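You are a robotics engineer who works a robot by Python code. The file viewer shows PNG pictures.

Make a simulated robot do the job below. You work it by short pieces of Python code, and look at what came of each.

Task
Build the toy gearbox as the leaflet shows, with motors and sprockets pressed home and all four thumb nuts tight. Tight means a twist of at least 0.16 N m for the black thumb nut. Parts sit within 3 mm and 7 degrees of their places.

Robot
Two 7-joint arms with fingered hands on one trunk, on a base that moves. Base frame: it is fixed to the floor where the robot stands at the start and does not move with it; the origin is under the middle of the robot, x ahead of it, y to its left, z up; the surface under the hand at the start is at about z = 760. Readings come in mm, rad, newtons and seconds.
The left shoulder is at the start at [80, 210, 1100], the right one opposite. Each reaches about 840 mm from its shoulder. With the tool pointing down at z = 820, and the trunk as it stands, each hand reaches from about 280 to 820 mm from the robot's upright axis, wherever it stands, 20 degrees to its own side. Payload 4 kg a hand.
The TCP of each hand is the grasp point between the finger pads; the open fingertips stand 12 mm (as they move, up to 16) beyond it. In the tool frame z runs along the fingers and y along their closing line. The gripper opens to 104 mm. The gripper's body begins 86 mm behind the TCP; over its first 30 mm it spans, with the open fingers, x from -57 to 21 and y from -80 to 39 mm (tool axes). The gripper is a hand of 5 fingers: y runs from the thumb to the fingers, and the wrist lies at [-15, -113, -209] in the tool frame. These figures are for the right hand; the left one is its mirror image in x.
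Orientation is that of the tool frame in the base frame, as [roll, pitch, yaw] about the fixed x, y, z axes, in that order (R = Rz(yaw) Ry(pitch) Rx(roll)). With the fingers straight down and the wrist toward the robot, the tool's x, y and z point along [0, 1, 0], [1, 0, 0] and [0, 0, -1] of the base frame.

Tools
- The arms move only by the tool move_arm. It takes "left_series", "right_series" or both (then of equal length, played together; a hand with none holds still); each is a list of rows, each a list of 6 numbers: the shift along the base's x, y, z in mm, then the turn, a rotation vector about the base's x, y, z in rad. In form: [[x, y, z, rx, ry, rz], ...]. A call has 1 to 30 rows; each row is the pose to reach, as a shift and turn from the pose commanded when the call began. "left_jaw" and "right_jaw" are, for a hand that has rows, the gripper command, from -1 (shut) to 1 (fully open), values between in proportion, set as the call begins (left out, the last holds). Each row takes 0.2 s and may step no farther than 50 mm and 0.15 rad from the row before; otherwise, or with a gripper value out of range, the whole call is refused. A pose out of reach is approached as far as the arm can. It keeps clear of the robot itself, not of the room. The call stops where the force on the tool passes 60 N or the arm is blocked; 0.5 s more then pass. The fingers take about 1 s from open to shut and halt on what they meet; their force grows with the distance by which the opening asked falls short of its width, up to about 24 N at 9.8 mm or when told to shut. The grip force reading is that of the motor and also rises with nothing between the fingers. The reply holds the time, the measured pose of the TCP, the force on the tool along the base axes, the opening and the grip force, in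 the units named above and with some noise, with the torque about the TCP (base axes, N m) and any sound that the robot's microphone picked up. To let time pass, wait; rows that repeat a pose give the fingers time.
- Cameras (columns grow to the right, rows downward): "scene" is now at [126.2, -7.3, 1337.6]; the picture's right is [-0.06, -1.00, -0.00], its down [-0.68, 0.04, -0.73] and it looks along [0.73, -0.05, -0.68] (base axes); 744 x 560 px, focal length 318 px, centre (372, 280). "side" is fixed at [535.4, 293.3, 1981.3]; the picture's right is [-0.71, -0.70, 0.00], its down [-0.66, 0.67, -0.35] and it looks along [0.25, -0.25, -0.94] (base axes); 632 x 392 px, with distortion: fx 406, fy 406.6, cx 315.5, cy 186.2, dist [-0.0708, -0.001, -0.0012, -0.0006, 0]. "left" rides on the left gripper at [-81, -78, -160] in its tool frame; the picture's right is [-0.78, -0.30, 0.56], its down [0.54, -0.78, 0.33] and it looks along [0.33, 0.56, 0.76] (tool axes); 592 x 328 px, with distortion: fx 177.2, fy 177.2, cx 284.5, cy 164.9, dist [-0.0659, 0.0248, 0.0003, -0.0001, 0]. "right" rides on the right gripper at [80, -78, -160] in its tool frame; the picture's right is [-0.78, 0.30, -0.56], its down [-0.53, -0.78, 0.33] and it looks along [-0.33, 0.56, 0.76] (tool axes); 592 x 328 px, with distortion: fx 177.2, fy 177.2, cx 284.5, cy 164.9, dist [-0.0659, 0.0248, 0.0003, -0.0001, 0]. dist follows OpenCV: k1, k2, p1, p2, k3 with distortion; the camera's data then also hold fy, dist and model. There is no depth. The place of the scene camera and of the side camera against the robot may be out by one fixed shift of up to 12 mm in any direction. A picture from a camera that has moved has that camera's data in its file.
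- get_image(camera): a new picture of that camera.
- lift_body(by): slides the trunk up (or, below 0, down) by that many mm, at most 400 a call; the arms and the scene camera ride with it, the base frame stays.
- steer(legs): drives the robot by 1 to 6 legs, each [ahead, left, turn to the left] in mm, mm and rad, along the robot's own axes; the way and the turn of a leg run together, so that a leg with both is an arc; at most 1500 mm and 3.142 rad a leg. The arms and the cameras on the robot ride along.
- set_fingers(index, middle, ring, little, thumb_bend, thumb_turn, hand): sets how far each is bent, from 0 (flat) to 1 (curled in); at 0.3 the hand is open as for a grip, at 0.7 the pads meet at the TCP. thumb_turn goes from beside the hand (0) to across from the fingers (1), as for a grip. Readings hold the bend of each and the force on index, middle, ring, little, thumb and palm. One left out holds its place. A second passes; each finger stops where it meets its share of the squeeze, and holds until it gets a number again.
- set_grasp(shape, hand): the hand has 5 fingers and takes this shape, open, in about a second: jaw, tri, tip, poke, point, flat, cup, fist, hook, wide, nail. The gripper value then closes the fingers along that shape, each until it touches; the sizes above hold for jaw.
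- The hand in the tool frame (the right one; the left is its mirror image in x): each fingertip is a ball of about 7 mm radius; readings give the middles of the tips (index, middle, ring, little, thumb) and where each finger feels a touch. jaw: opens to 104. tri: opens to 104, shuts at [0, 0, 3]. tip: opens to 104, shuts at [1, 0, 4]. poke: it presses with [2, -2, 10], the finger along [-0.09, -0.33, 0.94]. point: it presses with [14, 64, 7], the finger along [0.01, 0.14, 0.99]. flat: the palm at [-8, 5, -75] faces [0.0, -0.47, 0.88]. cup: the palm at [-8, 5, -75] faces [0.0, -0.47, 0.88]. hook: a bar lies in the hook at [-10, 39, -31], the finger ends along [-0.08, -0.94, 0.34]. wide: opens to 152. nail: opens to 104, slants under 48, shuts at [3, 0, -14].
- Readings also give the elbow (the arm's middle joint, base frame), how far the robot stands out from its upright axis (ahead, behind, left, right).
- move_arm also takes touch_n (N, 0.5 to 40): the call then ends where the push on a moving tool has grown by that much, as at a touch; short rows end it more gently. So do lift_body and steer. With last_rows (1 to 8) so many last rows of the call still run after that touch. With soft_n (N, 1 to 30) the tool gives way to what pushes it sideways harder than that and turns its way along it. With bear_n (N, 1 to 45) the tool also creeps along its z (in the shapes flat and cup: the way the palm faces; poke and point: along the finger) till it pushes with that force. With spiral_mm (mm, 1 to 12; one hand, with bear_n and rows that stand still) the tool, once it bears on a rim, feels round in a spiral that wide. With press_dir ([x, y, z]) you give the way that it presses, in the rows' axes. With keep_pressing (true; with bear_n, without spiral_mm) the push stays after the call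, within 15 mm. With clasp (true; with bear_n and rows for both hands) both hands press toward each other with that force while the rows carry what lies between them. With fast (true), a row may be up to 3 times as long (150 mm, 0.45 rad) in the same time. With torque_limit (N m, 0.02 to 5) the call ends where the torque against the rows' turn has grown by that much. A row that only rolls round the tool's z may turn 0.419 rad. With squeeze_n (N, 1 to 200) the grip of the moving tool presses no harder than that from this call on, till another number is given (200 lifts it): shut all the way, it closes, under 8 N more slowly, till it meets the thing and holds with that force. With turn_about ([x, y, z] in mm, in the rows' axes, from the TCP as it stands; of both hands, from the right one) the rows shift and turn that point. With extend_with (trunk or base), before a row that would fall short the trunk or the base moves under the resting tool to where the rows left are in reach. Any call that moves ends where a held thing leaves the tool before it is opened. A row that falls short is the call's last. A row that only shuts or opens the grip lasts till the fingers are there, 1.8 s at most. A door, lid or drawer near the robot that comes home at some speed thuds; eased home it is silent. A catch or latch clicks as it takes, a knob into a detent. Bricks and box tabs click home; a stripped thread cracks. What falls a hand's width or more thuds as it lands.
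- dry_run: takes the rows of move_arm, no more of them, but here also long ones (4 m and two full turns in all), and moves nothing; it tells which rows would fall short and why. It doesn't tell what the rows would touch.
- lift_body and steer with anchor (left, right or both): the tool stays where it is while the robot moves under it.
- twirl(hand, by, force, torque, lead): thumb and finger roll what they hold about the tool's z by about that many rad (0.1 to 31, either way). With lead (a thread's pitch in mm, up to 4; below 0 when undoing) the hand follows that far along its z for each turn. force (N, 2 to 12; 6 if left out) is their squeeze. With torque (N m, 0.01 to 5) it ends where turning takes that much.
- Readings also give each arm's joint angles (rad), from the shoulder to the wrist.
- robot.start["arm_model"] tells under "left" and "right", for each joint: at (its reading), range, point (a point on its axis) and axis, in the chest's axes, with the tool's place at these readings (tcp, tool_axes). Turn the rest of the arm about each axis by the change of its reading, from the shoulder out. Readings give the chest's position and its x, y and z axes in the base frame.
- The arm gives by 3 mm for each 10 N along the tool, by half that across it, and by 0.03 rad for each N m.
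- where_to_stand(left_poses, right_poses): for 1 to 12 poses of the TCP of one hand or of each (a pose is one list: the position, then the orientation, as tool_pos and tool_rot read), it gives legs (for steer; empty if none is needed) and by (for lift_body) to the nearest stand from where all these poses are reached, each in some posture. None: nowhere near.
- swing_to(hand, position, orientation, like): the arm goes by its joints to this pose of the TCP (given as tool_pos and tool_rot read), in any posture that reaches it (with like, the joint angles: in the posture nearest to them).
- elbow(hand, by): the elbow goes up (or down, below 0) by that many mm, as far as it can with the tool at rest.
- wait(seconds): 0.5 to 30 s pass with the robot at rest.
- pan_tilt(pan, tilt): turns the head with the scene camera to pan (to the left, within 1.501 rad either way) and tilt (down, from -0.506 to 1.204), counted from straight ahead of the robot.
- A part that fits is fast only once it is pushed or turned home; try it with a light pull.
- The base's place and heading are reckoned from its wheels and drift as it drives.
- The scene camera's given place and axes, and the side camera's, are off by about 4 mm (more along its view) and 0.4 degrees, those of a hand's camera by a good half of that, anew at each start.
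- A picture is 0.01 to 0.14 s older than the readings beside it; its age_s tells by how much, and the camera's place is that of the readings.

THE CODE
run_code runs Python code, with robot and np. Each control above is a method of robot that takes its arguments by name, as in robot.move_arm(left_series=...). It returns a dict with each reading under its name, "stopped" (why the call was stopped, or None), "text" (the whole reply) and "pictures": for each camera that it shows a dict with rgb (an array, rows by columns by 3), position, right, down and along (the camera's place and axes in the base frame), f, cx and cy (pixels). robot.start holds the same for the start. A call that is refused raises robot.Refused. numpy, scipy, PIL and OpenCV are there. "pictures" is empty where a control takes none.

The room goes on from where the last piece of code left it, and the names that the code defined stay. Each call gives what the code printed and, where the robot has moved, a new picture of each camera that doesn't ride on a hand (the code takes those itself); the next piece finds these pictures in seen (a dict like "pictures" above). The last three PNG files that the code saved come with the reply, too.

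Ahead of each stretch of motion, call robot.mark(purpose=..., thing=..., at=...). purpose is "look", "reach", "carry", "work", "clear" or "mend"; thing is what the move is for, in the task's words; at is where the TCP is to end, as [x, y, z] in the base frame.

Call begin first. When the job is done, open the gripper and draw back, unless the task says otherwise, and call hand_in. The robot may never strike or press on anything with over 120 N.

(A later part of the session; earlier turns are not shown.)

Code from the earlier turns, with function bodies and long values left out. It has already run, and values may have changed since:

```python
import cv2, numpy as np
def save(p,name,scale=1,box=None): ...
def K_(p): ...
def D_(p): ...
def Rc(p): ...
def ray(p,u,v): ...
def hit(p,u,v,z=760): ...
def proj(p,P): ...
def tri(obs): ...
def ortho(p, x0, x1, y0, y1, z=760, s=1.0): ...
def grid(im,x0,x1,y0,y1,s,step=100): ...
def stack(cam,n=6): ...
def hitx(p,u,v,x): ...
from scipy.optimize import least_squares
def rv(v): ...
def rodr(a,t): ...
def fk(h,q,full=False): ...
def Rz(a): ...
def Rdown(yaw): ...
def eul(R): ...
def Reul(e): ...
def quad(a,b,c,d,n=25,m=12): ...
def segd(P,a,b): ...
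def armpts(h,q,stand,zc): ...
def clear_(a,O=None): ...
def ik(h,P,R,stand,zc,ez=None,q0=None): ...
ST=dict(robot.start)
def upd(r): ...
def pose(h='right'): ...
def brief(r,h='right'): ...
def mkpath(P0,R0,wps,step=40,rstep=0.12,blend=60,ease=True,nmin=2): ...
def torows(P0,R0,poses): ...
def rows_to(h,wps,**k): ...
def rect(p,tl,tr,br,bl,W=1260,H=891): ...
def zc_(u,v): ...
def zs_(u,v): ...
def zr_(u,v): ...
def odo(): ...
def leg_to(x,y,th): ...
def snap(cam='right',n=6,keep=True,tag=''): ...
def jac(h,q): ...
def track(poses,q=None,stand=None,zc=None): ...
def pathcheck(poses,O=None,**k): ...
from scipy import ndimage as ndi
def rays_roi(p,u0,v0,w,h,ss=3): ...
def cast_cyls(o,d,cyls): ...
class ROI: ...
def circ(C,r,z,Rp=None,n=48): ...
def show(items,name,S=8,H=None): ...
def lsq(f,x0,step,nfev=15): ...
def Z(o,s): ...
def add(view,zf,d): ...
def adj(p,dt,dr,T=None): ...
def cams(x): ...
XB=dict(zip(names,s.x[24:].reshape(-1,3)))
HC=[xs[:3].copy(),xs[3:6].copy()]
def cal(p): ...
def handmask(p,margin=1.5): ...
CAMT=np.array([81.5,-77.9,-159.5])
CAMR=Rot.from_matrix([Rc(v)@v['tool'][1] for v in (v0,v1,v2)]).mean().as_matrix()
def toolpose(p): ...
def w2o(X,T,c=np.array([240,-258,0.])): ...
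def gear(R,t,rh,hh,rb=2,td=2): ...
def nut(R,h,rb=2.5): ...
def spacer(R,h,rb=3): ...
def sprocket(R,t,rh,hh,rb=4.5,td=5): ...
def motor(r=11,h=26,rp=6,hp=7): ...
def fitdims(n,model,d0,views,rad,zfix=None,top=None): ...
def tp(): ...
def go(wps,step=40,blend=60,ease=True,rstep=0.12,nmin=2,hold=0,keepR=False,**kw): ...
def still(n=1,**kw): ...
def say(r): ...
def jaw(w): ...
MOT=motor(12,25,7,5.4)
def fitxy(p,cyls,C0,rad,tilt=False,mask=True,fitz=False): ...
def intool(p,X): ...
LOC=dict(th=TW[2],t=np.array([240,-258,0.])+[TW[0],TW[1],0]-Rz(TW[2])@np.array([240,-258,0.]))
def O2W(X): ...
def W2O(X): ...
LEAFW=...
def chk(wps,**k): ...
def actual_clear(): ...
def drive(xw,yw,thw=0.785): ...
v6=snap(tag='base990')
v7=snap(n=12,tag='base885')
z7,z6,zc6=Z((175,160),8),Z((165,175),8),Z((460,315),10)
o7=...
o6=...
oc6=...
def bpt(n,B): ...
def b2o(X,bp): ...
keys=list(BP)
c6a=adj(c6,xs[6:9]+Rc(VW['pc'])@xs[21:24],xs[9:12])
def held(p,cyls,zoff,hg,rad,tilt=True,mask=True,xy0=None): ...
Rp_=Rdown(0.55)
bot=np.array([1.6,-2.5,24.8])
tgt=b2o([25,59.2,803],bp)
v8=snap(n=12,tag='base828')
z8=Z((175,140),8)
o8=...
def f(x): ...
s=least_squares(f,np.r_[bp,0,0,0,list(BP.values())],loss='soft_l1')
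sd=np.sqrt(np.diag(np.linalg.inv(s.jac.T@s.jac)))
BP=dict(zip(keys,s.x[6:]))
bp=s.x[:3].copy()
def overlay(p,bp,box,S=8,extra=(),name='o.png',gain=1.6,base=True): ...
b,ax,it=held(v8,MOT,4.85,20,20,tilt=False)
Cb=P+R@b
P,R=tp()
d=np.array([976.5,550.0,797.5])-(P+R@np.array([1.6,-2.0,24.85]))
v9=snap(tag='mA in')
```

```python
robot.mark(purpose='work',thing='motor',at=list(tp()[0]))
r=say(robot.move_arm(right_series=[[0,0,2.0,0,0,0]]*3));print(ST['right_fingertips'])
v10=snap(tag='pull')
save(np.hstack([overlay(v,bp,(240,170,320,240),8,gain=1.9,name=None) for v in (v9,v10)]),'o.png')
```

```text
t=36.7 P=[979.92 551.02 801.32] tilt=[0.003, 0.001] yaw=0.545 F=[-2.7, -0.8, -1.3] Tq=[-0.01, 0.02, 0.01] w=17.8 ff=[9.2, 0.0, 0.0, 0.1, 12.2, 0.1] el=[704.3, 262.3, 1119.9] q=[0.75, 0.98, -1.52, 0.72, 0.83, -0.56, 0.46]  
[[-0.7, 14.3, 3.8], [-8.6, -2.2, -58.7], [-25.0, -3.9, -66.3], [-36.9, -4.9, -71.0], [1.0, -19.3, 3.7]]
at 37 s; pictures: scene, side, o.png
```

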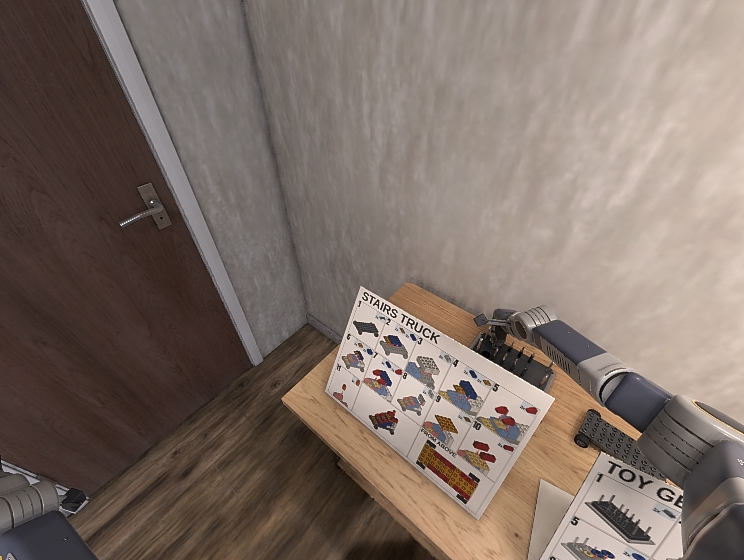

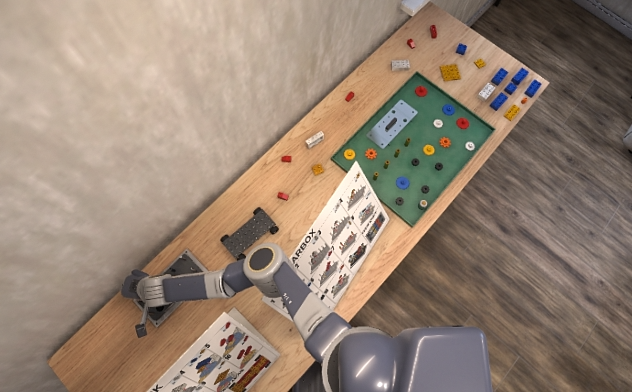

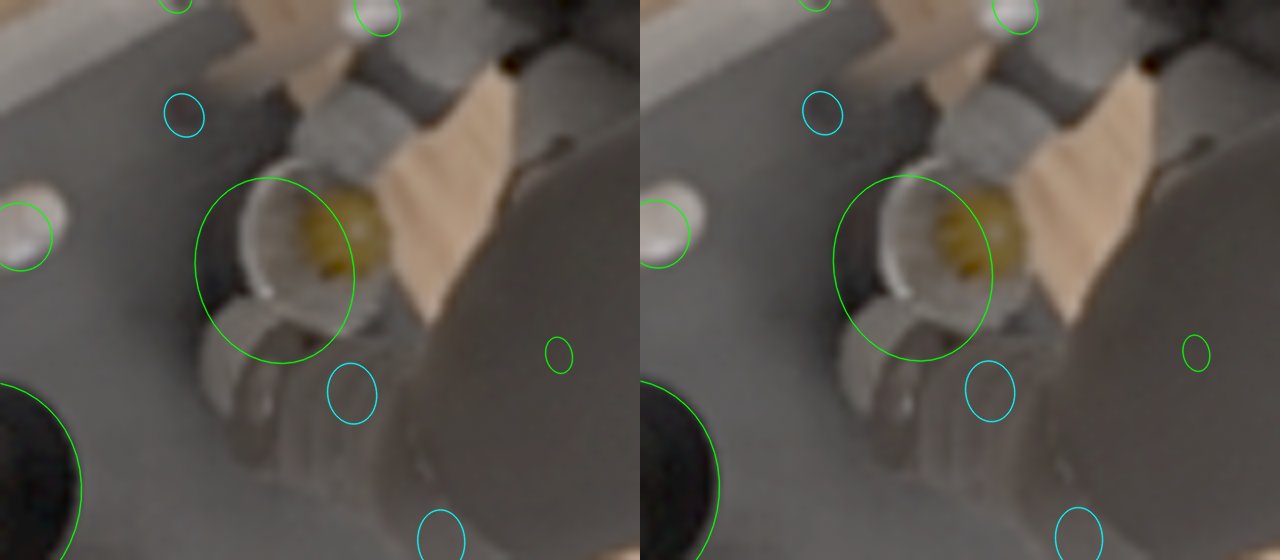

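```python
P,R=tp();robot.mark(purpose='clear',thing='motor',at=[P[0]-10,P[1],915])
say(still(1,right_jaw=jaw(32)))
say(go([(P+[0,0,70],R),(np.r_[P[0]-15,P[1],915],Rdown(0.55))],step=30,blend=25));print(actual_clear())
v11=snap(n=10,tag='after mA');overlay(v11,bp,(170,170,320,328),6,gain=1.5);
```

```text
t=38.2 P=[979.78 551.89 803.54] tilt=[0.003, 0.001] yaw=0.544 F=[0.0, -0.4, 0.2] Tq=[0.04, 0.0, 0.03] w=30.9 ff=[0.0, 0.0, 0.0, 0.0, 0.0, 0.0] el=[705.9, 265.2, 1118.5] q=[0.75, 0.98, -1.52, 0.72, 0.83, -0.56, 0.46]  
t=40.0 P=[966.34 550.93 913.96] tilt=[0.004, 0.002] yaw=0.551 F=[0.2, 1.6, -0.5] Tq=[0.02, 0.03, 0.01] w=30.8 ff=[0.0, 0.0, 0.0, 0.1, 0.1, 0.0] el=[717.4, 220.4, 1154.4] q=[0.91, 1.12, -1.49, 1.11, 0.8, -0.86, 0.56]  
{'up': 76, 'fore': 82, 'wr': 107, 'hand': 127, 'cam': 100}
at 40 s; pictures: scene, side, o.png
```

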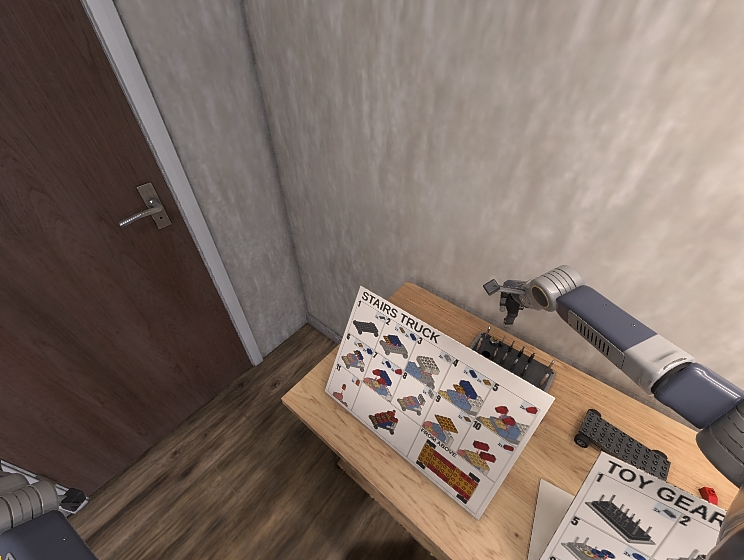

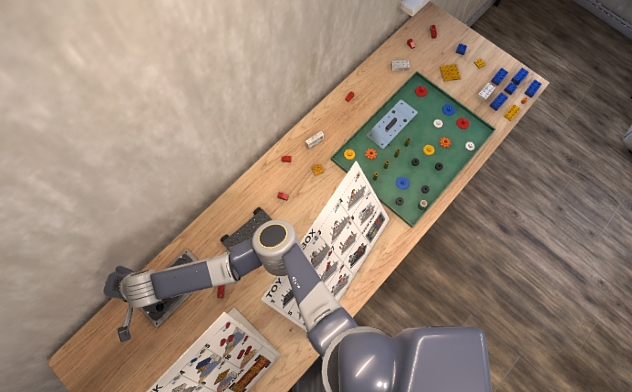

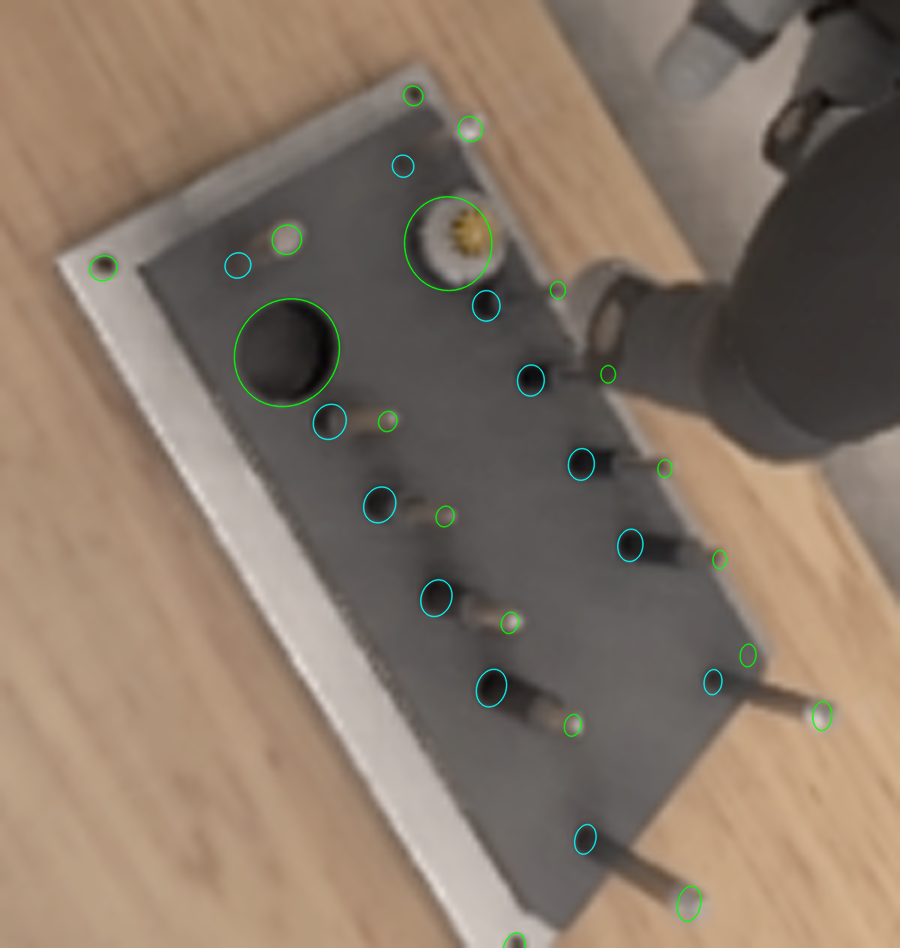

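```python
def gray(p): 
    if 'g' not in p: p['g']=np.log(p['rgb'].astype(np.float32).mean(2)+12)
    return p['g']
def fproj(q,P):
    Q=(P-np.array(q['position']))@Rc(q).T;x=Q[:,0]/Q[:,2];y=Q[:,1]/Q[:,2];k=D_(q);r2=x*x+y*y;d=1+k[0]*r2+k[1]*r2*r2
    return np.c_[(x*d+2*k[2]*x*y+k[3]*(r2+2*x*x))*q['f']+q['cx'],(y*d+k[2]*(r2+2*y*y)+2*k[3]*x*y)*q.get('fy',q['f'])+q['cy']]
GX,GY=np.meshgrid(np.arange(-150,80,1.0),np.arange(-150,210,1.0),indexing='ij')
def bortho(p,bp,z,dz=0,q=None):
    q=cal(p) if q is None else q;P=b2o(np.c_[GX.ravel(),GY.ravel(),np.full(GX.size,z+dz)],bp);uv=fproj(q,P).astype(np.float32)
    if 'hm' not in p: p['hm']=cv2.erode(handmask(p,4),np.ones((5,5),np.uint8));p['hm'][:2]=0;p['hm'][-2:]=0;p['hm'][:,:2]=0
    u,v=uv[:,0].reshape(GX.shape),uv[:,1].reshape(GX.shape)
    return ndi.map_coordinates(gray(p),[v,u],order=1,mode='nearest'),cv2.remap(p['hm'],u,v,cv2.INTER_NEAREST,borderValue=0).astype(np.float32)
def hp(a,m,s1=1.2,s2=6):
    g=lambda x,s:cv2.GaussianBlur(x,(0,0),s)
    return (g(a*m,s1)/(g(m,s1)+1e-6)-g(a*m,s2)/(g(m,s2)+1e-6))*m
MT=(((GX<-64)|((GY>114)&(GX<70)))&~((GX<-70)&(GY<-65))).astype(np.float32)
MP=((GX>-62)&(GX<-34)&(np.abs(GY)<113)).astype(np.float32)
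BV=[v6,v7,v8,v9,v10,v11]
save(np.hstack([np.clip(128+1500*hp(*(lambda a,m:(a,m*MT))(*bortho(v,bp,766))),0,255).astype(np.uint8)[::-1,::-1] for v in (v6,v7,v8)]),'o.png',1.5)
for va,vb in ((v6,v8),(v7,v8),(v11,v9),(v6,v7)):
    def f(x):
        a,ma=bortho(va,bp,x[0]);b,mb=bortho(vb,bp+np.r_[x[1],x[2],x[3]],x[0]);return (hp(a,M,1.8)-hp(b,M,1.8)).ravel()
    M=cv2.erode(bortho(va,bp,766)[1]*bortho(vb,bp,766)[1],np.ones((7,7)))*MT
    x,e=lsq(f,[766,0,0,0],[.5,.3,.3,.002]);print(x,x[3]*1000,e,np.sqrt(np.mean(hp(bortho(va,bp,x[0])[0],M,1.8)**2)))
```

```text
[760.94   0.56  -0.98   0.  ] 0.6877697250387242 0.0030429855 0.010016445
[762.88   0.44  -0.82  -0.  ] -0.6802689602602737 0.0033041267 0.010478096
[760.41   0.99  -0.14  -0.  ] -1.658995812114271 0.003232772 0.009863154
[758.16  -0.01  -0.28   0.  ] 0.7909589288399989 0.0029090967 0.010895534
at 40 s; pictures: o.png
```

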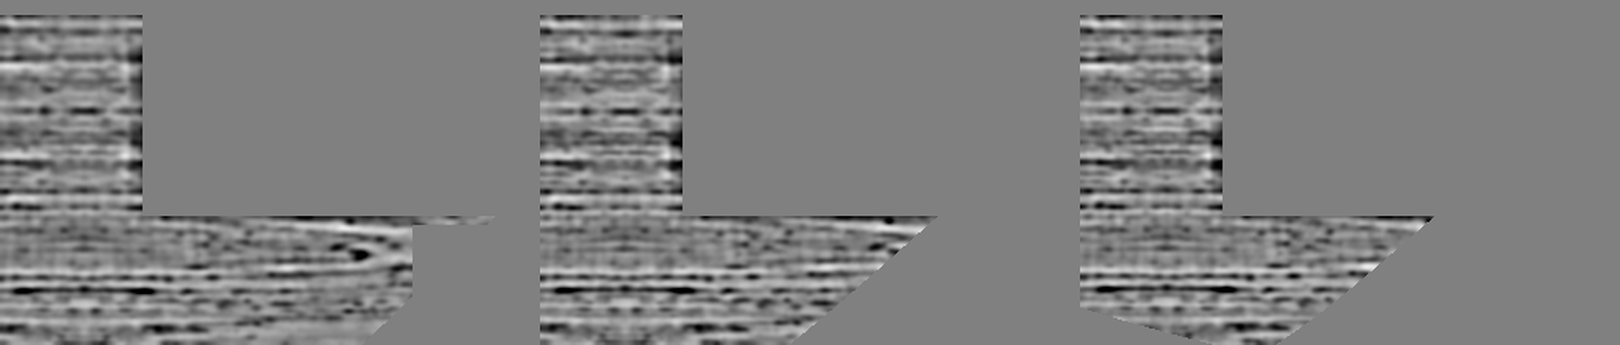

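```python
def camfix(q,bp,x):
    """move camera by the inverse of a small base motion x=(dx,dy,dz,rx,ry,rz) about the base centre"""
    c=np.array([bp[0],bp[1],800.]);Rm=rv(x[3:6]);o=dict(q);o['position']=Rm.T@(np.array(q['position'])-c-x[:3])+c;o['right'],o['down'],o['along']=Rc(q)@Rm;return o
ZT=761.;ZP=769.
def mkref(p,bp,q=None):
    a,m=bortho(p,bp,ZT,q=q);b,mb=bortho(p,bp,ZP,q=q);return dict(a=a,m=m,b=b,mb=mb)
def align(p,bp,ref,x0=np.zeros(6),ref_w=1,s1=1.3,wp=0.15,pri=(30,30,1.5,.003,.003,.05)):
    q=cal(p);q0=camfix(q,bp,x0);ker=np.ones((9,9))
    M=cv2.erode(bortho(p,bp,ZT,q=q0)[1],ker)*ref['m']*MT;Mb=cv2.erode(bortho(p,bp,ZP,q=q0)[1],ker)*ref['mb']*MP
    A=hp(ref['a'],M,s1)[M>0];B=hp(ref['b'],Mb,s1)[Mb>0];pri=np.array(pri)
    def f(x):
        qq=camfix(q,bp,x);a=hp(bortho(p,bp,ZT,q=qq)[0],M,s1)[M>0];b=hp(bortho(p,bp,ZP,q=qq)[0],Mb,s1)[Mb>0]
        ga=(a@A)/(a@a);gb=(b@B)/(b@b+1e-9)
        rho=lambda r,c:r/np.sqrt(1+(r/c)**2)**0.5
        return np.r_[rho(a*ga-A,.006)/0.02,rho((b*gb-B)*wp,.006)/0.02,x/pri]
    x,e=lsq(f,x0,[.3,.3,.3,.001,.001,.002],12)
    a=hp(bortho(p,bp,ZT,q=camfix(q,bp,x))[0],M,s1)[M>0]
    return x,float(a@A/np.sqrt((a@a)*(A@A)))
REF=mkref(v7,bp)
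import time;t=time.time()
for n,v in zip('6 7 8 9 10 11'.split(),BV):
    x,c=align(v,bp,REF);v['x']=x;print(n,round(toolpose(v)[0][2]),x[:3],x[3:]*1000,round(c,3))
print(time.time()-t)
```

```text
6 991 [-0.22  0.16  0.81] [ 1.06 -2.25 -0.81] 0.972
7 884 [0. 0. 0.] [0. 0. 0.] 1.0
8 829 [ 0.43 -0.81  0.5 ] [-0.07 -0.26 -0.45] 0.961
9 801 [1.5  0.3  0.71] [-1.15 -0.45 -0.17] 0.951
10 801 [1.55 0.33 0.64] [-1.13 -0.61 -0.24] 0.953
11 914 [0.31 0.32 1.09] [-0.14 -1.28  0.96] 0.98
17.422183752059937
at 40 s; pictures: none, as the robot has not moved
```

```python
z11=Z((170,170),6)
o11=dict(sFL=(413,94),sNL=(104,266),pFL=(421,63),pNL=(57,259),uFL=(471,130),uNL=(288,238),uFR=(821,716),uNR=(688,904),mN=(287,351),tN2=(512,622),tN3=(574,725),cN1=(379,504),cN2=(436,597),cN3=(491,687),cF0=(486,305),cF1=(530,379),cF2=(581,463),cF3=(630,544),dFR=(713,681),dNR=(585,839))
z9=Z((200,140),7);o9=dict(sFL=(436,201),mN=(262,636),uNL=(302,406),uFL=(607,215),tN0=(508,774),cF1=(756,818),cN1=(438,915))
bp0=bp.copy()
QS=[(camfix(cal(v),bp0,v['x']),o,zf) for v,o,zf in ((v6,o6,z6),(v7,o7,z7),(v8,o8,z8),(v11,o11,z11),(v9,o9,z9))]
def f(x):
    B=dict(zip(keys,x[3:]));return np.concatenate([(proj(p,b2o([bpt(n,B) for n in o],x[:3]))-[zf(*uv) for uv in o.values()]).ravel()/0.3 for p,o,zf in QS])
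s=least_squares(f,np.r_[bp,list(BP.values())],loss='soft_l1');sd=np.sqrt(np.diag(np.linalg.inv(s.jac.T@s.jac)))
print(s.x[:3],s.x[2]*1000,np.sqrt(np.mean(s.fun**2)));print({k:(float(round(v,1)),float(round(e,1))) for k,v,e in zip(keys,s.x[3:],sd[3:])})
BP=dict(zip(keys,s.x[3:]));bp1=s.x[:3].copy()
q9=camfix(cal(v9),bp0,v9['x']);q11=camfix(cal(v11),bp0,v11['x'])
def tool_from(q):  # q is a calibrated camera -> tool pose
    R=Rc(q).T@rv(HC[1]).T;pos=np.array(q['position'])-R@HC[0];Rt=R@CAMR;return pos-Rt@CAMT,Rt
P,R=tool_from(q9);print('tool at seat',P,'motor axis',P+R@np.array([0.3,-2.4,4.85]),'pocket',b2o([BP['a'],BP['ym'],BP['zt']],bp1))
X=b2o([BP['a'],BP['ym'],BP['zt']],bp1)
for q,v in((q11,v11),(q9,v9)):
    roi=ROI(dict(q,cam='right'),X+[0,0,8],17,mask=handmask(v,1))
    f=lambda x:roi.resid([(0,0,12,0,x[0],[],10),(0,0,7,x[0],x[0]+x[1],[],20)],X);x,e=lsq(f,[9,6],.3);print(x,e)
```

```text
[951.37 490.94   0.  ] 1.3179617719137395 5.544026387572474
{'zt': (791.0, 0.6), 'a': (24.9, 0.1), 'ym': (59.0, 0.2), 'y0': (39.1, 0.2), 'y1': (15.1, 0.2), 'y2': (-11.9, 0.2), 'y3': (-38.3, 0.2), 'zpin': (834.1, 0.5), 'sa': (24.6, 0.1), 'sy': (83.6, 0.2), 'zs': (837.5, 0.5), 'bx': (41.3, 0.4), 'by': (93.1, 0.4), 'px': (55.1, 0.2), 'py': (106.6, 0.3), 'zp': (770.2, 0.8), 'kx': (47.1, 0.2), 'ky': (99.9, 0.3)}
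tool at seat [978.48 551.06 800.47] motor axis [976.29 550.09 795.61] pocket [976.16 549.93 791.02]
[10.39  5.03] 11.516712745585828
[9.19 6.71] 6.813715650161066
at 40 s; pictures: none, as the robot has not moved
```

```python
BP.update(zt=791,a=25,ym=59.1,y0=39.1,y1=15.1,y2=-11.8,y3=-38.6,sa=24.9,sy=83.8,zpin=834,zs=838)
bp=bp1.copy();BW=np.array([932,505,0.025])
r7=mkref(v7,bp);r6=mkref(v6,bp,camfix(cal(v6),bp0,v6['x']));r11=mkref(v11,bp,q11)
def merge(ra,rb):
    o={}
    for a,m in(('a','m'),('b','mb')):
        w=cv2.GaussianBlur(cv2.erode(ra[m],np.ones((13,13))),(0,0),3)*ra[m];w=np.where(rb[m]>0,w,ra[m]);both=ra[m]*rb[m]
        off=cv2.GaussianBlur((ra[a]-rb[a])*both,(0,0),15)/(cv2.GaussianBlur(both,(0,0),15)+1e-6)
        o[a]=w*ra[a]+(1-w)*(rb[a]+off);o[m]=np.maximum(ra[m],rb[m])
    return o
REF=merge(merge(r7,r11),r6)
def setloc_base(bp):
    LOC['th']=BW[2]-bp[2];LOC['t']=np.r_[BW[:2],0]-Rz(LOC['th'])@np.r_[bp[:2],0]
def pred_bp(): return np.r_[W2O(np.r_[BW[:2],0])[:2],BW[2]-LOC['th']]
def locate_base(p,coarse=True,verbose=True):
    global bp
    b=pred_bp()
    if coarse:
        a,m=bortho(p,b,ZT);a2,m2=bortho(p,b,ZP);best=[]
        Ar=hp(REF['a'],REF['m']*MT,1.5);Br=hp(REF['b'],REF['mb']*MP,1.5);A=np.clip(hp(a,m,1.5),-.04,.04);B=hp(a2,m2,1.5);W=22
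        pad=lambda z:np.pad(z,W).astype(np.float32)
        cc=cv2.matchTemplate(pad(A),Ar.astype(np.float32),cv2.TM_CCORR)+0.03*cv2.matchTemplate(pad(B),Br.astype(np.float32),cv2.TM_CCORR)
        i,j=np.unravel_index(cc.argmax(),cc.shape);b[:2]+=(Rz(b[2])@[i-W,j-W,0])[:2]
    x,c=align(p,b,REF)
    b2=np.r_[b[:2]+x[:2],b[2]+x[5]];p['bp']=b2;p['bx']=np.r_[0,0,x[2],x[3],x[4],0]
    if verbose: print('base: shift from prediction',(b2-pred_bp())[:2],'dth',round((b2-pred_bp())[2],4),'dz',round(x[2],2),'tilt',x[3:5]*1000,'corr',round(c,3))
    if c>0.7: bp=b2;setloc_base(b2)
    return c
def Bpt(p,X):
    c=np.array([p['bp'][0],p['bp'][1],800.]);return c+p['bx'][:3]+rv(p['bx'][3:])@(b2o(X,p['bp'])-c)
setloc_base(bp);print(LOC)
locate_base(v9);locate_base(v11)
PW={k:v.copy() for k,v in XB.items()}
robot.mark(purpose='reach',thing='motor',at=list(W2O(np.r_[PW['mB'][:2],792])))
say(drive(240,PW['mB'][1]-170))
v12=snap(tag='tray');save(v12,'r.png',2)
X=W2O(PW['mB']);wps=[((X[0]+60,X[1],895),None),((X[0],X[1],835),Rdown(0.55))];print(chk(wps))
```

```text
{'th': np.float64(0.02368203822808626), 't': array([-7.47, -8.33,  0.  ])}
base: shift from prediction [1.51 0.27] dth -0.0002 dz 0.62 tilt [-0.57  0.01] corr 0.952
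base: shift from prediction [-1.2   0.05] dth 0.0011 dz 1.06 tilt [-0.   -1.07] corr 0.981
leg [-527.68 -537.07    0.  ] odo [235.4, -369.8, 0.751] world [ 235.48 -372.12] 0.774 None
t=44.3 P=[ 946.91 -201.54  912.42] tilt=[0.003, -0.0] yaw=0.554 F=[0.4, 0.0, 0.6] Tq=[0.01, 0.01, -0.03] w=30.8 ff=[0.0, 0.1, 0.0, 0.0, 0.0, 0.1] el=[699.3, -532.6, 1153.2] q=[0.91, 1.12, -1.49, 1.11, 0.8, -0.86, 0.55]  
minclear 73 box row 7/13; end q [ 1.19  0.59 -2.31  1.92 -0.21 -1.4   1.46] elbow [ 592.59 -558.12 1045.78]
at 44 s; pictures: scene, side, r.png
```

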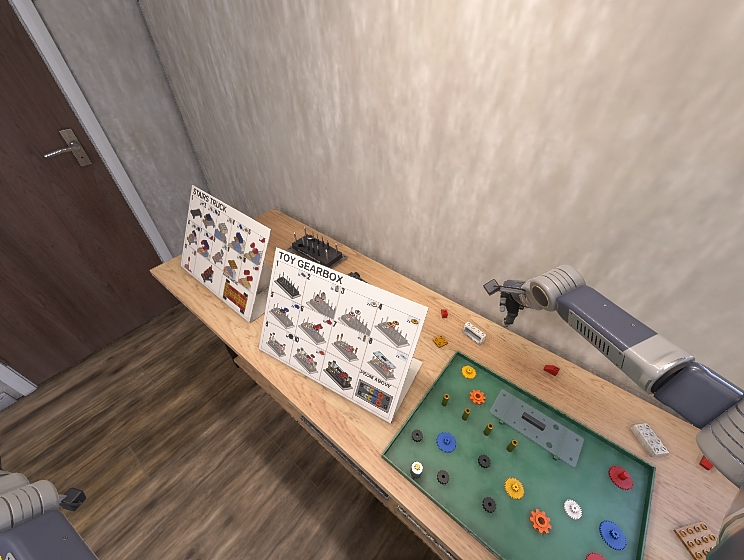

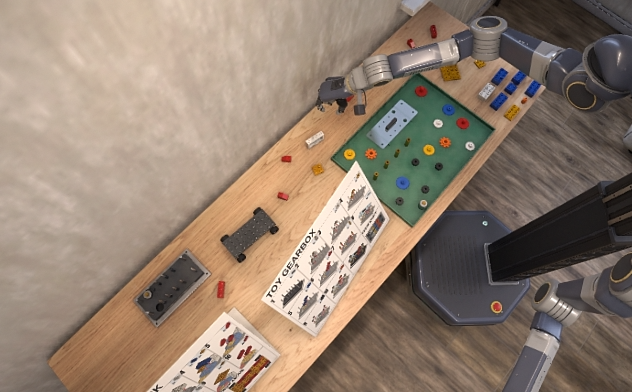

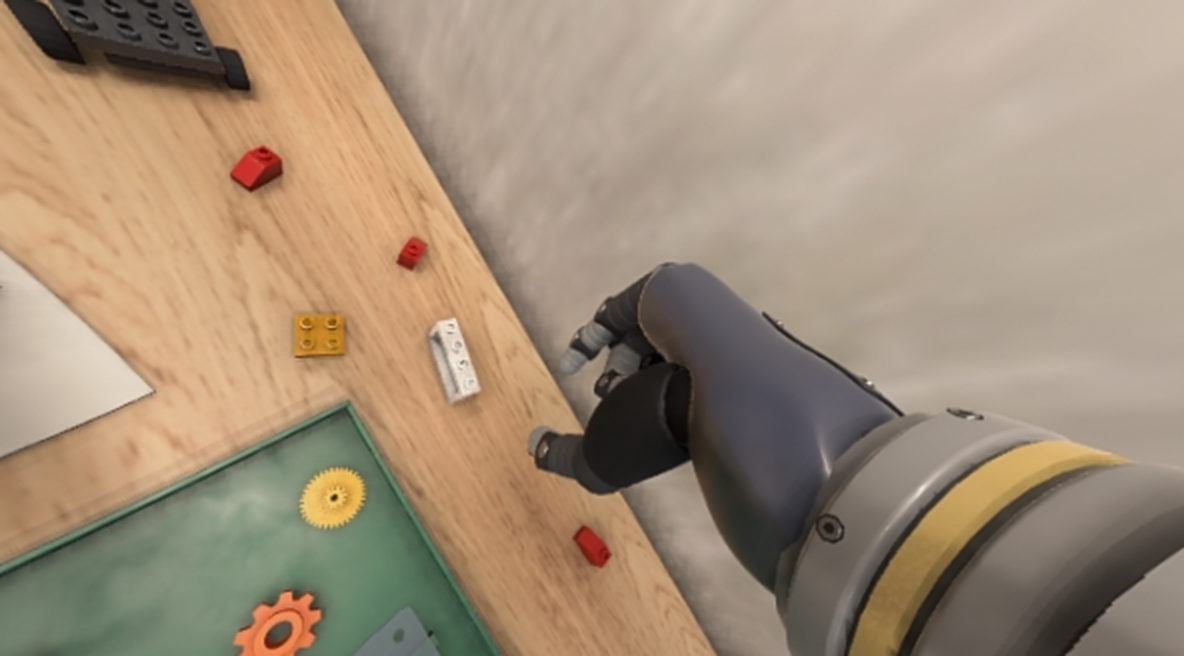

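```python
c12=snap('scene',n=10,tag='tray full')
say(go(wps,right_jaw=jaw(40)))
def findpart(p,cyls,C0,rad,span=10,st=2.5):
    q=cal(p);H=max(c[4] for c in cyls);roi=ROI(q,np.array(C0)+[0,0,H/2],rad+span*0.8,ss=2,mask=handmask(p))
    gs=np.arange(-span,span+.1,st);best=min(((np.sum(roi.resid(cyls,np.array(C0)+[dx,dy,0],bgord=1)**2),dx,dy) for dx in gs for dy in gs))
    return fitxy(p,cyls,np.array(C0)+[best[1],best[2],0],rad)
v13=snap(n=8,tag='mB hover');ZF=767.5
C,_,e,it=findpart(v13,MOT,np.r_[X[:2],ZF],21);print(C,e,'vs predicted',X)
C2,_,e2,it2=findpart(v13,nut(12.2,9.5,3),np.r_[W2O(PW['n1'])[:2],ZF],18);print(C2,e2,W2O(PW['n1']))
show([it,it2],'f.png',H=200);save(v13,'r.png',3,(130,80,430,328))
```

```text
t=47.2 P=[ 567.4  -209.18  838.14] tilt=[0.006, 0.003] yaw=0.552 F=[-0.2, 0.5, -0.1] Tq=[-0.02, -0.01, -0.04] w=37.8 ff=[0.0, 0.1, 0.0, 0.1, 0.0, 0.1] el=[594.5, -559.8, 1045.7] q=[1.18, 0.59, -2.31, 1.94, -0.22, -1.42, 1.46]  
[ 558.79 -211.83  767.5 ] 11.131335268875878 vs predicted [ 567.55 -207.77  803.13]
[ 620.39 -173.54  767.5 ] 4.943059173306012 [ 628.64 -170.46  779.69]
at 47 s; pictures: scene, side, f.png, r.png
```

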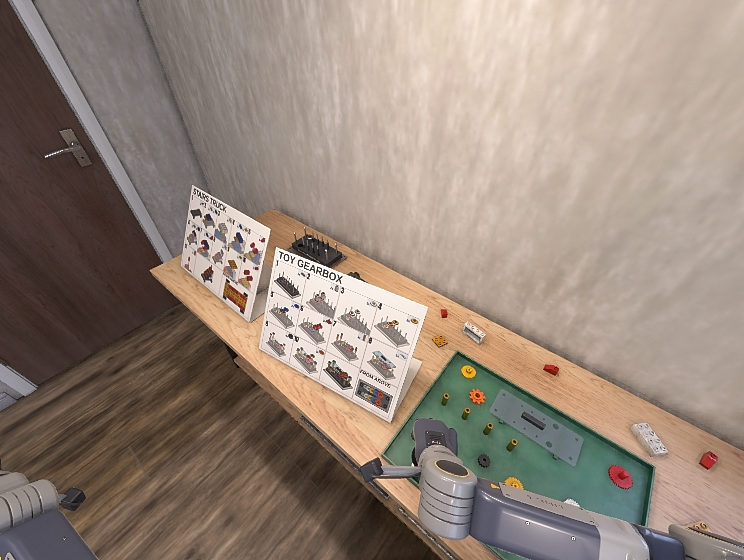

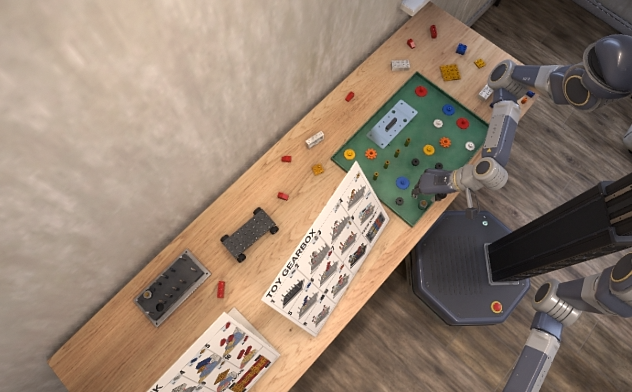

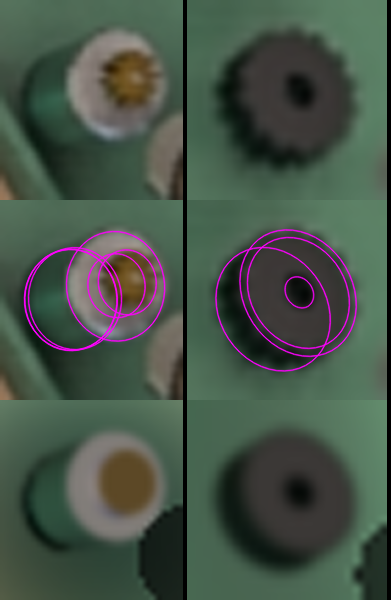

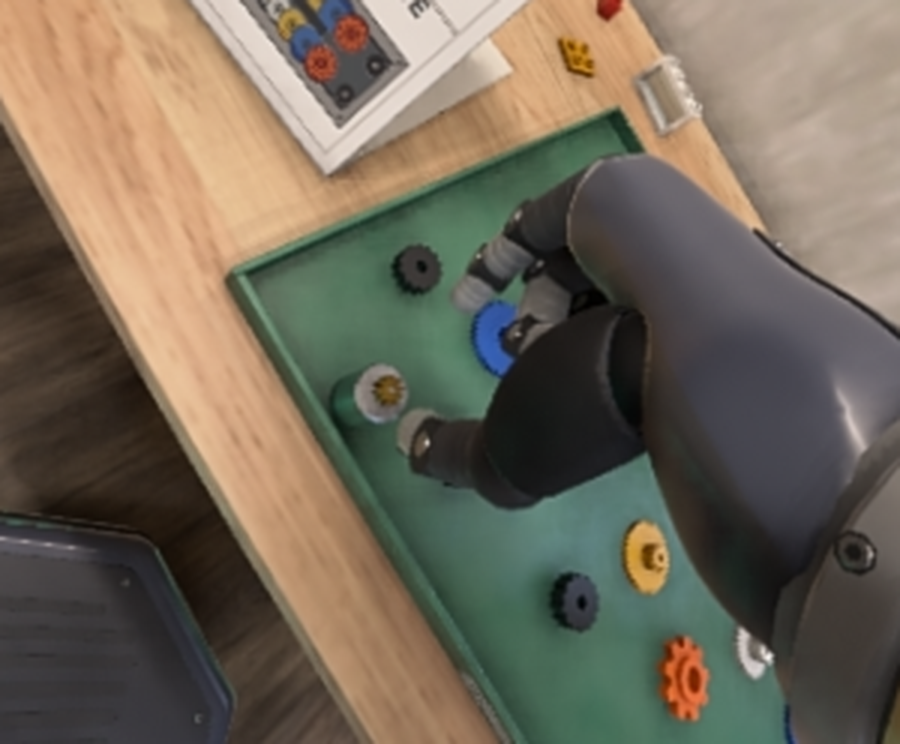

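```python
def reloc_tray(n,C):
    LOC['t']=LOC['t']+np.r_[PW[n][:2]-O2W(C)[:2],0]
def descend_grip(C,zT,w,sq,Rg=None,off=(0.4,-1.8),lead=16,touch=None):
    Rg=tp()[1] if Rg is None else Rg
    Rg=Rdown(np.arctan2(Rg[1,1],Rg[0,1]))
    G=np.r_[C[:2]-(Rg@np.array([off[0],off[1],0]))[:2],zT]
    say(go([(G+[0,0,lead],Rg),(G,Rg)],step=16,blend=8,right_jaw=jaw(w)))
    a=snap(n=4,tag='pre');print(ST['right_fingertips'][0],ST['right_fingertips'][4],'part in tool',intool(a,C))
    return a
def close(sq,**k):
    say(still(1,right_jaw=-1,squeeze_n=sq,**k));print(ST['right_fingertips'][0],ST['right_fingertips'][4]);return snap(n=8,tag='held')
def crop(vs,name='r.png',box=(235,155,335,255),S=5,gain=1.2):
    save(np.hstack([np.clip(255*(v['rgb'][box[1]:box[3],box[0]:box[2]]/255.)**(1/gain),0,255).astype(np.uint8) for v in vs]),name,S)
reloc_tray('mB',C)
a=descend_grip(C,793.3,36,12)
b=close(12)
crop([a,b]);C2,_,e,it=fitxy(b,MOT,C,20);print(C2,intool(b,C2))
```

```text
t=48.5 P=[ 560.19 -211.07  791.51] tilt=[-0.005, -0.007] yaw=0.553 F=[0.5, -0.3, -0.3] Tq=[-0.01, -0.01, 0.02] w=35.1 ff=[0.1, 0.0, 0.0, 0.1, 0.1, 0.0] el=[589.2, -557.7, 1040.7] q=[1.18, 0.57, -2.38, 1.8, -0.27, -1.32, 1.55]  
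[-0.4, 25.0, 4.6] [0.0, -26.3, 3.4] part in tool [ 0.18 -1.42 24.02]
t=49.6 P=[ 560.29 -210.91  791.7 ] tilt=[-0.004, -0.006] yaw=0.553 F=[-0.8, 0.3, 0.2] Tq=[0.01, -0.03, -0.02] w=17.1 ff=[9.9, 0.0, 0.0, 0.1, 10.0, 0.0] el=[591.4, -557.0, 1044.5] q=[1.18, 0.57, -2.38, 1.8, -0.27, -1.32, 1.55]  
[-0.1, 15.9, 4.3] [-0.3, -18.6, 2.9]
[ 558.6  -210.38  767.5 ] [ 1.43 -0.99 24.2 ]
at 50 s; pictures: scene, side, r.png
```

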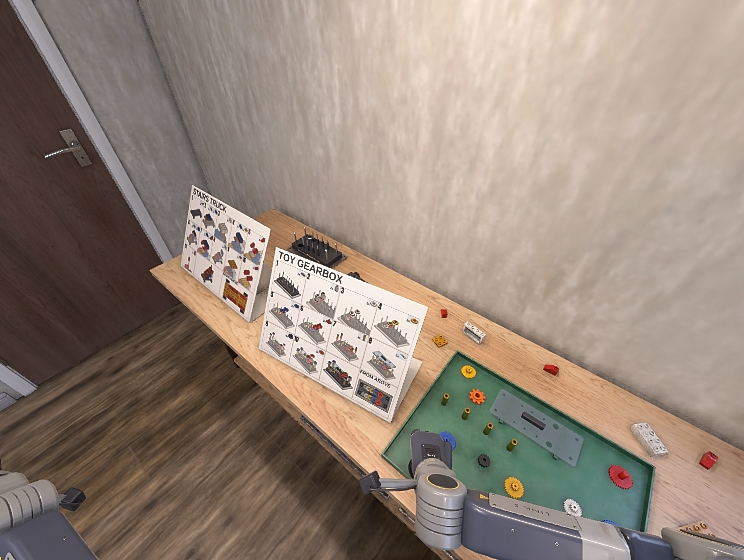

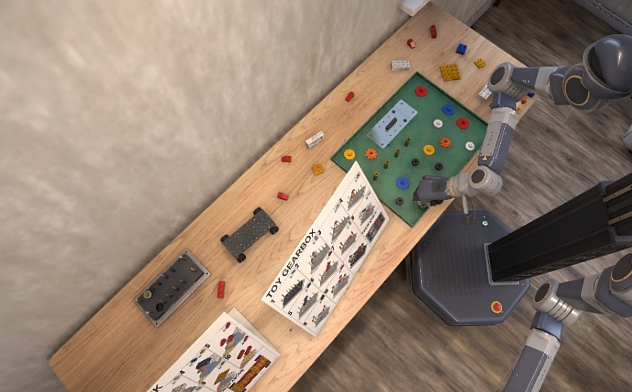

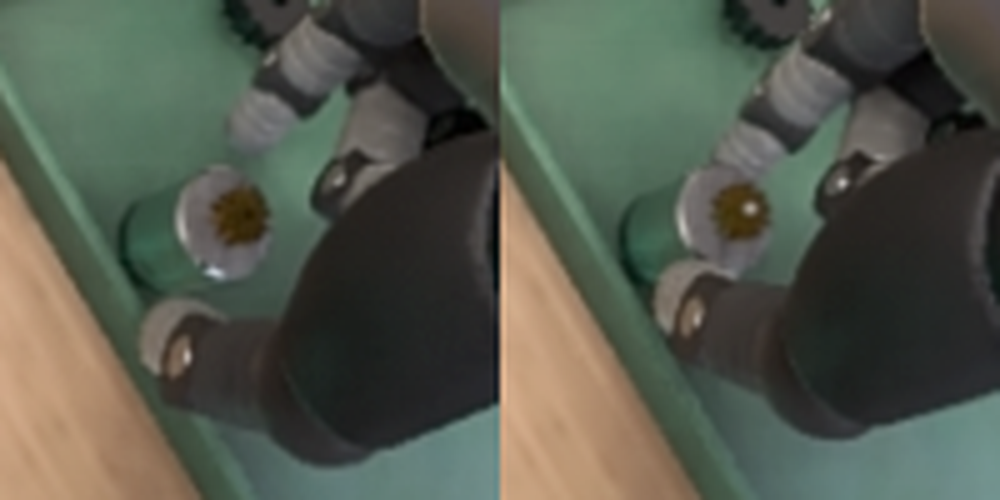

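```python
def drivecheck(xw,yw):
    c=np.array(ST['chest position']);q=np.array(ST['right_joint angles']);d=W2O([xw,yw,0])[:2]-odo()[:2];O=W2O(LEAFW);best=(1e9,'')
    for t in np.linspace(0,1,30):
        cl=clear_(armpts('right',q,(c[0]+d[0]*t,c[1]+d[1]*t,odo()[2]),c[2]),O);k=min(cl,key=cl.get);best=min(best,(cl[k],k))
    return best
def rw(): return O2W(np.r_[odo()[:2],0])
def RW(yaw): return Rdown(yaw-LOC['th'])
def carry(yaw=0.58,z=925,dx=695,dy=185,lift=55,extra=[],**kw):
    P,R=tp();E=W2O(np.r_[rw()[:2]+[dx,dy],z])
    wps=[(P+[0,0,lift],R)]+extra+([(np.r_[P[:2]+0.35*(E-P)[:2],z-25],None)] if np.linalg.norm((E-P)[:2])>150 and not extra else [])+[(E,RW(yaw))]
    s=chk(wps,blend=40);print(s);assert float(s.split()[1])>25
    return say(go(wps,blend=40,**kw))
def drive_safe(xw,yw):
    c=drivecheck(xw,yw);print('drive clearance',c);assert c[0]>30
    return say(drive(xw,yw))
def Wb(X): return b2o(X,BW)
robot.mark(purpose='carry',thing='motor',at=list(W2O(Wb([-25,59.1,800]))))
carry();drive_safe(245,375)
v=snap(n=8,tag='base mB');locate_base(v)
bt,ax,it=held(v,MOT,4.2,20,20,tilt=False)
overlay(v,bp,(170,150,340,328),5,gain=1.4);
```

```text
minclear 70 box row 4/13; end q [ 0.91  1.12 -1.47  1.16  0.79 -0.91  0.57] elbow [ 698.11 -534.63 1153.24]
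t=52.7 P=[ 935.93 -200.38  925.59] tilt=[0.001, 0.002] yaw=0.555 F=[0.6, 0.2, -0.9] Tq=[0.0, 0.01, 0.01] w=16.7 ff=[11.9, 0.1, 0.1, 0.1, 11.9, 0.0] el=[701.4, -539.6, 1155.3] q=[0.93, 1.13, -1.49, 1.18, 0.79, -0.9, 0.59]  
drive clearance (np.float64(65.41275089305957), 'cam')
leg [519.8  530.85   0.  ] odo [256.7, 360.1, 0.756] world [248.84 362.33] 0.779 None
t=57.2 P=[952.49 528.81 924.93] tilt=[0.001, 0.005] yaw=0.555 F=[0.3, 0.4, 0.2] Tq=[-0.01, 0.01, 0.0] w=15.8 ff=[11.8, 0.1, 0.0, 0.0, 12.1, 0.1] el=[715.5, 193.7, 1153.6] q=[0.93, 1.12, -1.49, 1.18, 0.79, -0.9, 0.59]  
base: shift from prediction [5.35 0.56] dth 0.0038 dz 1.1 tilt [-0.42 -1.77] corr 0.974
held: grip pt tool [ 2.15 -0.6   4.2 ] tips mid [ 0.7  -0.55  3.05] bottom tool [ 2.09 -0.67 24.2 ] axis world [0.0, 0.0] rms 9.9
at 57 s; pictures: scene, side, o.png
```

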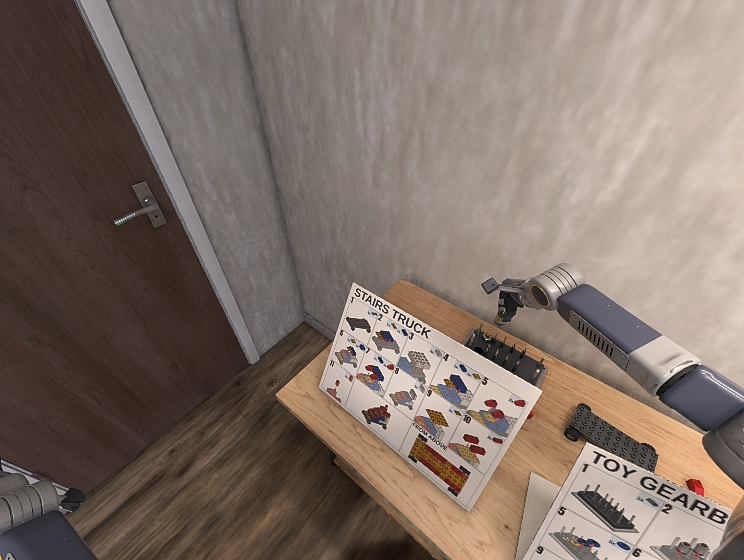

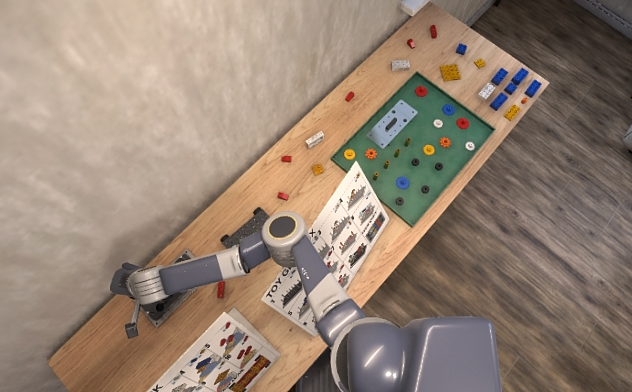

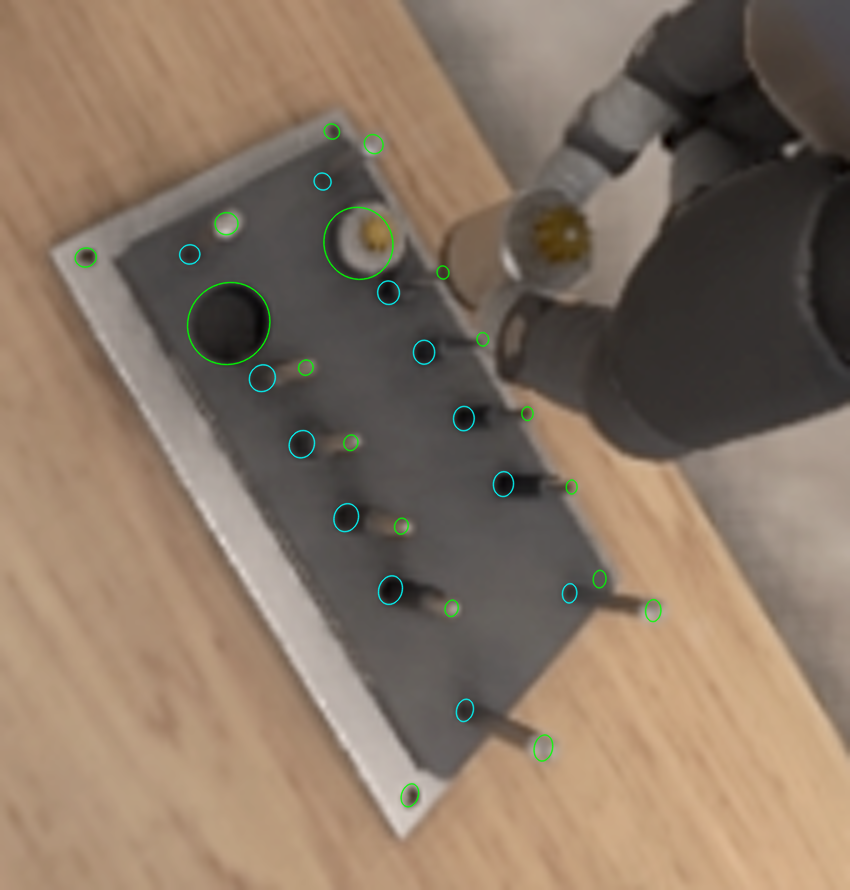

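```python
def hover(v,Xb,bt,yaw=0.58,zup=860,**kw):
    """bring tool-frame point bt to base point Xb; come down vertically from part-bottom height zup"""
    Rh=RW(yaw);T=Bpt(v,Xb)-Rh@bt;wps=[(T,Rh)]
    if zup-Xb[2]>12: wps=[(T+[0,0,zup-Xb[2]],Rh)]+wps
    s=chk(wps,blend=15,step=28);print(s);assert float(s.split()[1])>15
    r=say(go(wps,blend=15,step=28,**kw));print(actual_clear());return r
hover(v,[-25,59.1,801],bt,zup=862)
v=snap(n=10,tag='mB hover');locate_base(v,False)
bt,ax,it=held(v,MOT,4.2,20,20,tilt=False);held(v,MOT,4.2,20,20);P,R=toolpose(v);Cb=P+R@bt;print('err',Bpt(v,[-25,59.1,791])-Cb)
overlay(v,bp,(215,130,345,260),7,[(circ(Cb,12,0),(255,0,255)),(circ(Cb,12,25),(255,0,255)),(circ(Cb,7,31),(255,0,255))],gain=1.8);
```

```text
minclear 19 fore row 5/6; end q [ 0.85  0.95 -1.57  1.01  0.62 -0.71  0.68] elbow [ 696.38  218.47 1115.64]
t=58.9 P=[924.19 544.28 824.66] tilt=[-0.001, 0.005] yaw=0.562 F=[1.2, -0.1, -0.4] Tq=[0.01, 0.01, 0.01] w=16.1 ff=[12.1, 0.1, 0.0, 0.0, 12.2, 0.0] el=[696.2, 214.6, 1112.2] q=[0.85, 0.95, -1.55, 1.03, 0.61, -0.72, 0.68]  
{'up': 35, 'fore': 19, 'wr': 36, 'hand': 56, 'cam': 57}
base: shift from prediction [-0.27  0.19] dth -0.0009 dz -1.78 tilt [ 0.64 -1.51] corr 0.946
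held: grip pt tool [1.63 0.26 4.21] tips mid [ 0.05 -0.3   3.1 ] bottom tool [ 1.54  0.22 24.21] axis world [0.0, 0.0] rms 6.0
held: grip pt tool [1.11 0.35 4.21] tips mid [ 0.05 -0.3   3.1 ] bottom tool [ 1.37 -4.17 23.69] axis world [0.199, 0.105] rms 5.9
err [ -0.81   1.11 -11.24]
at 59 s; pictures: scene, side, o.png
```

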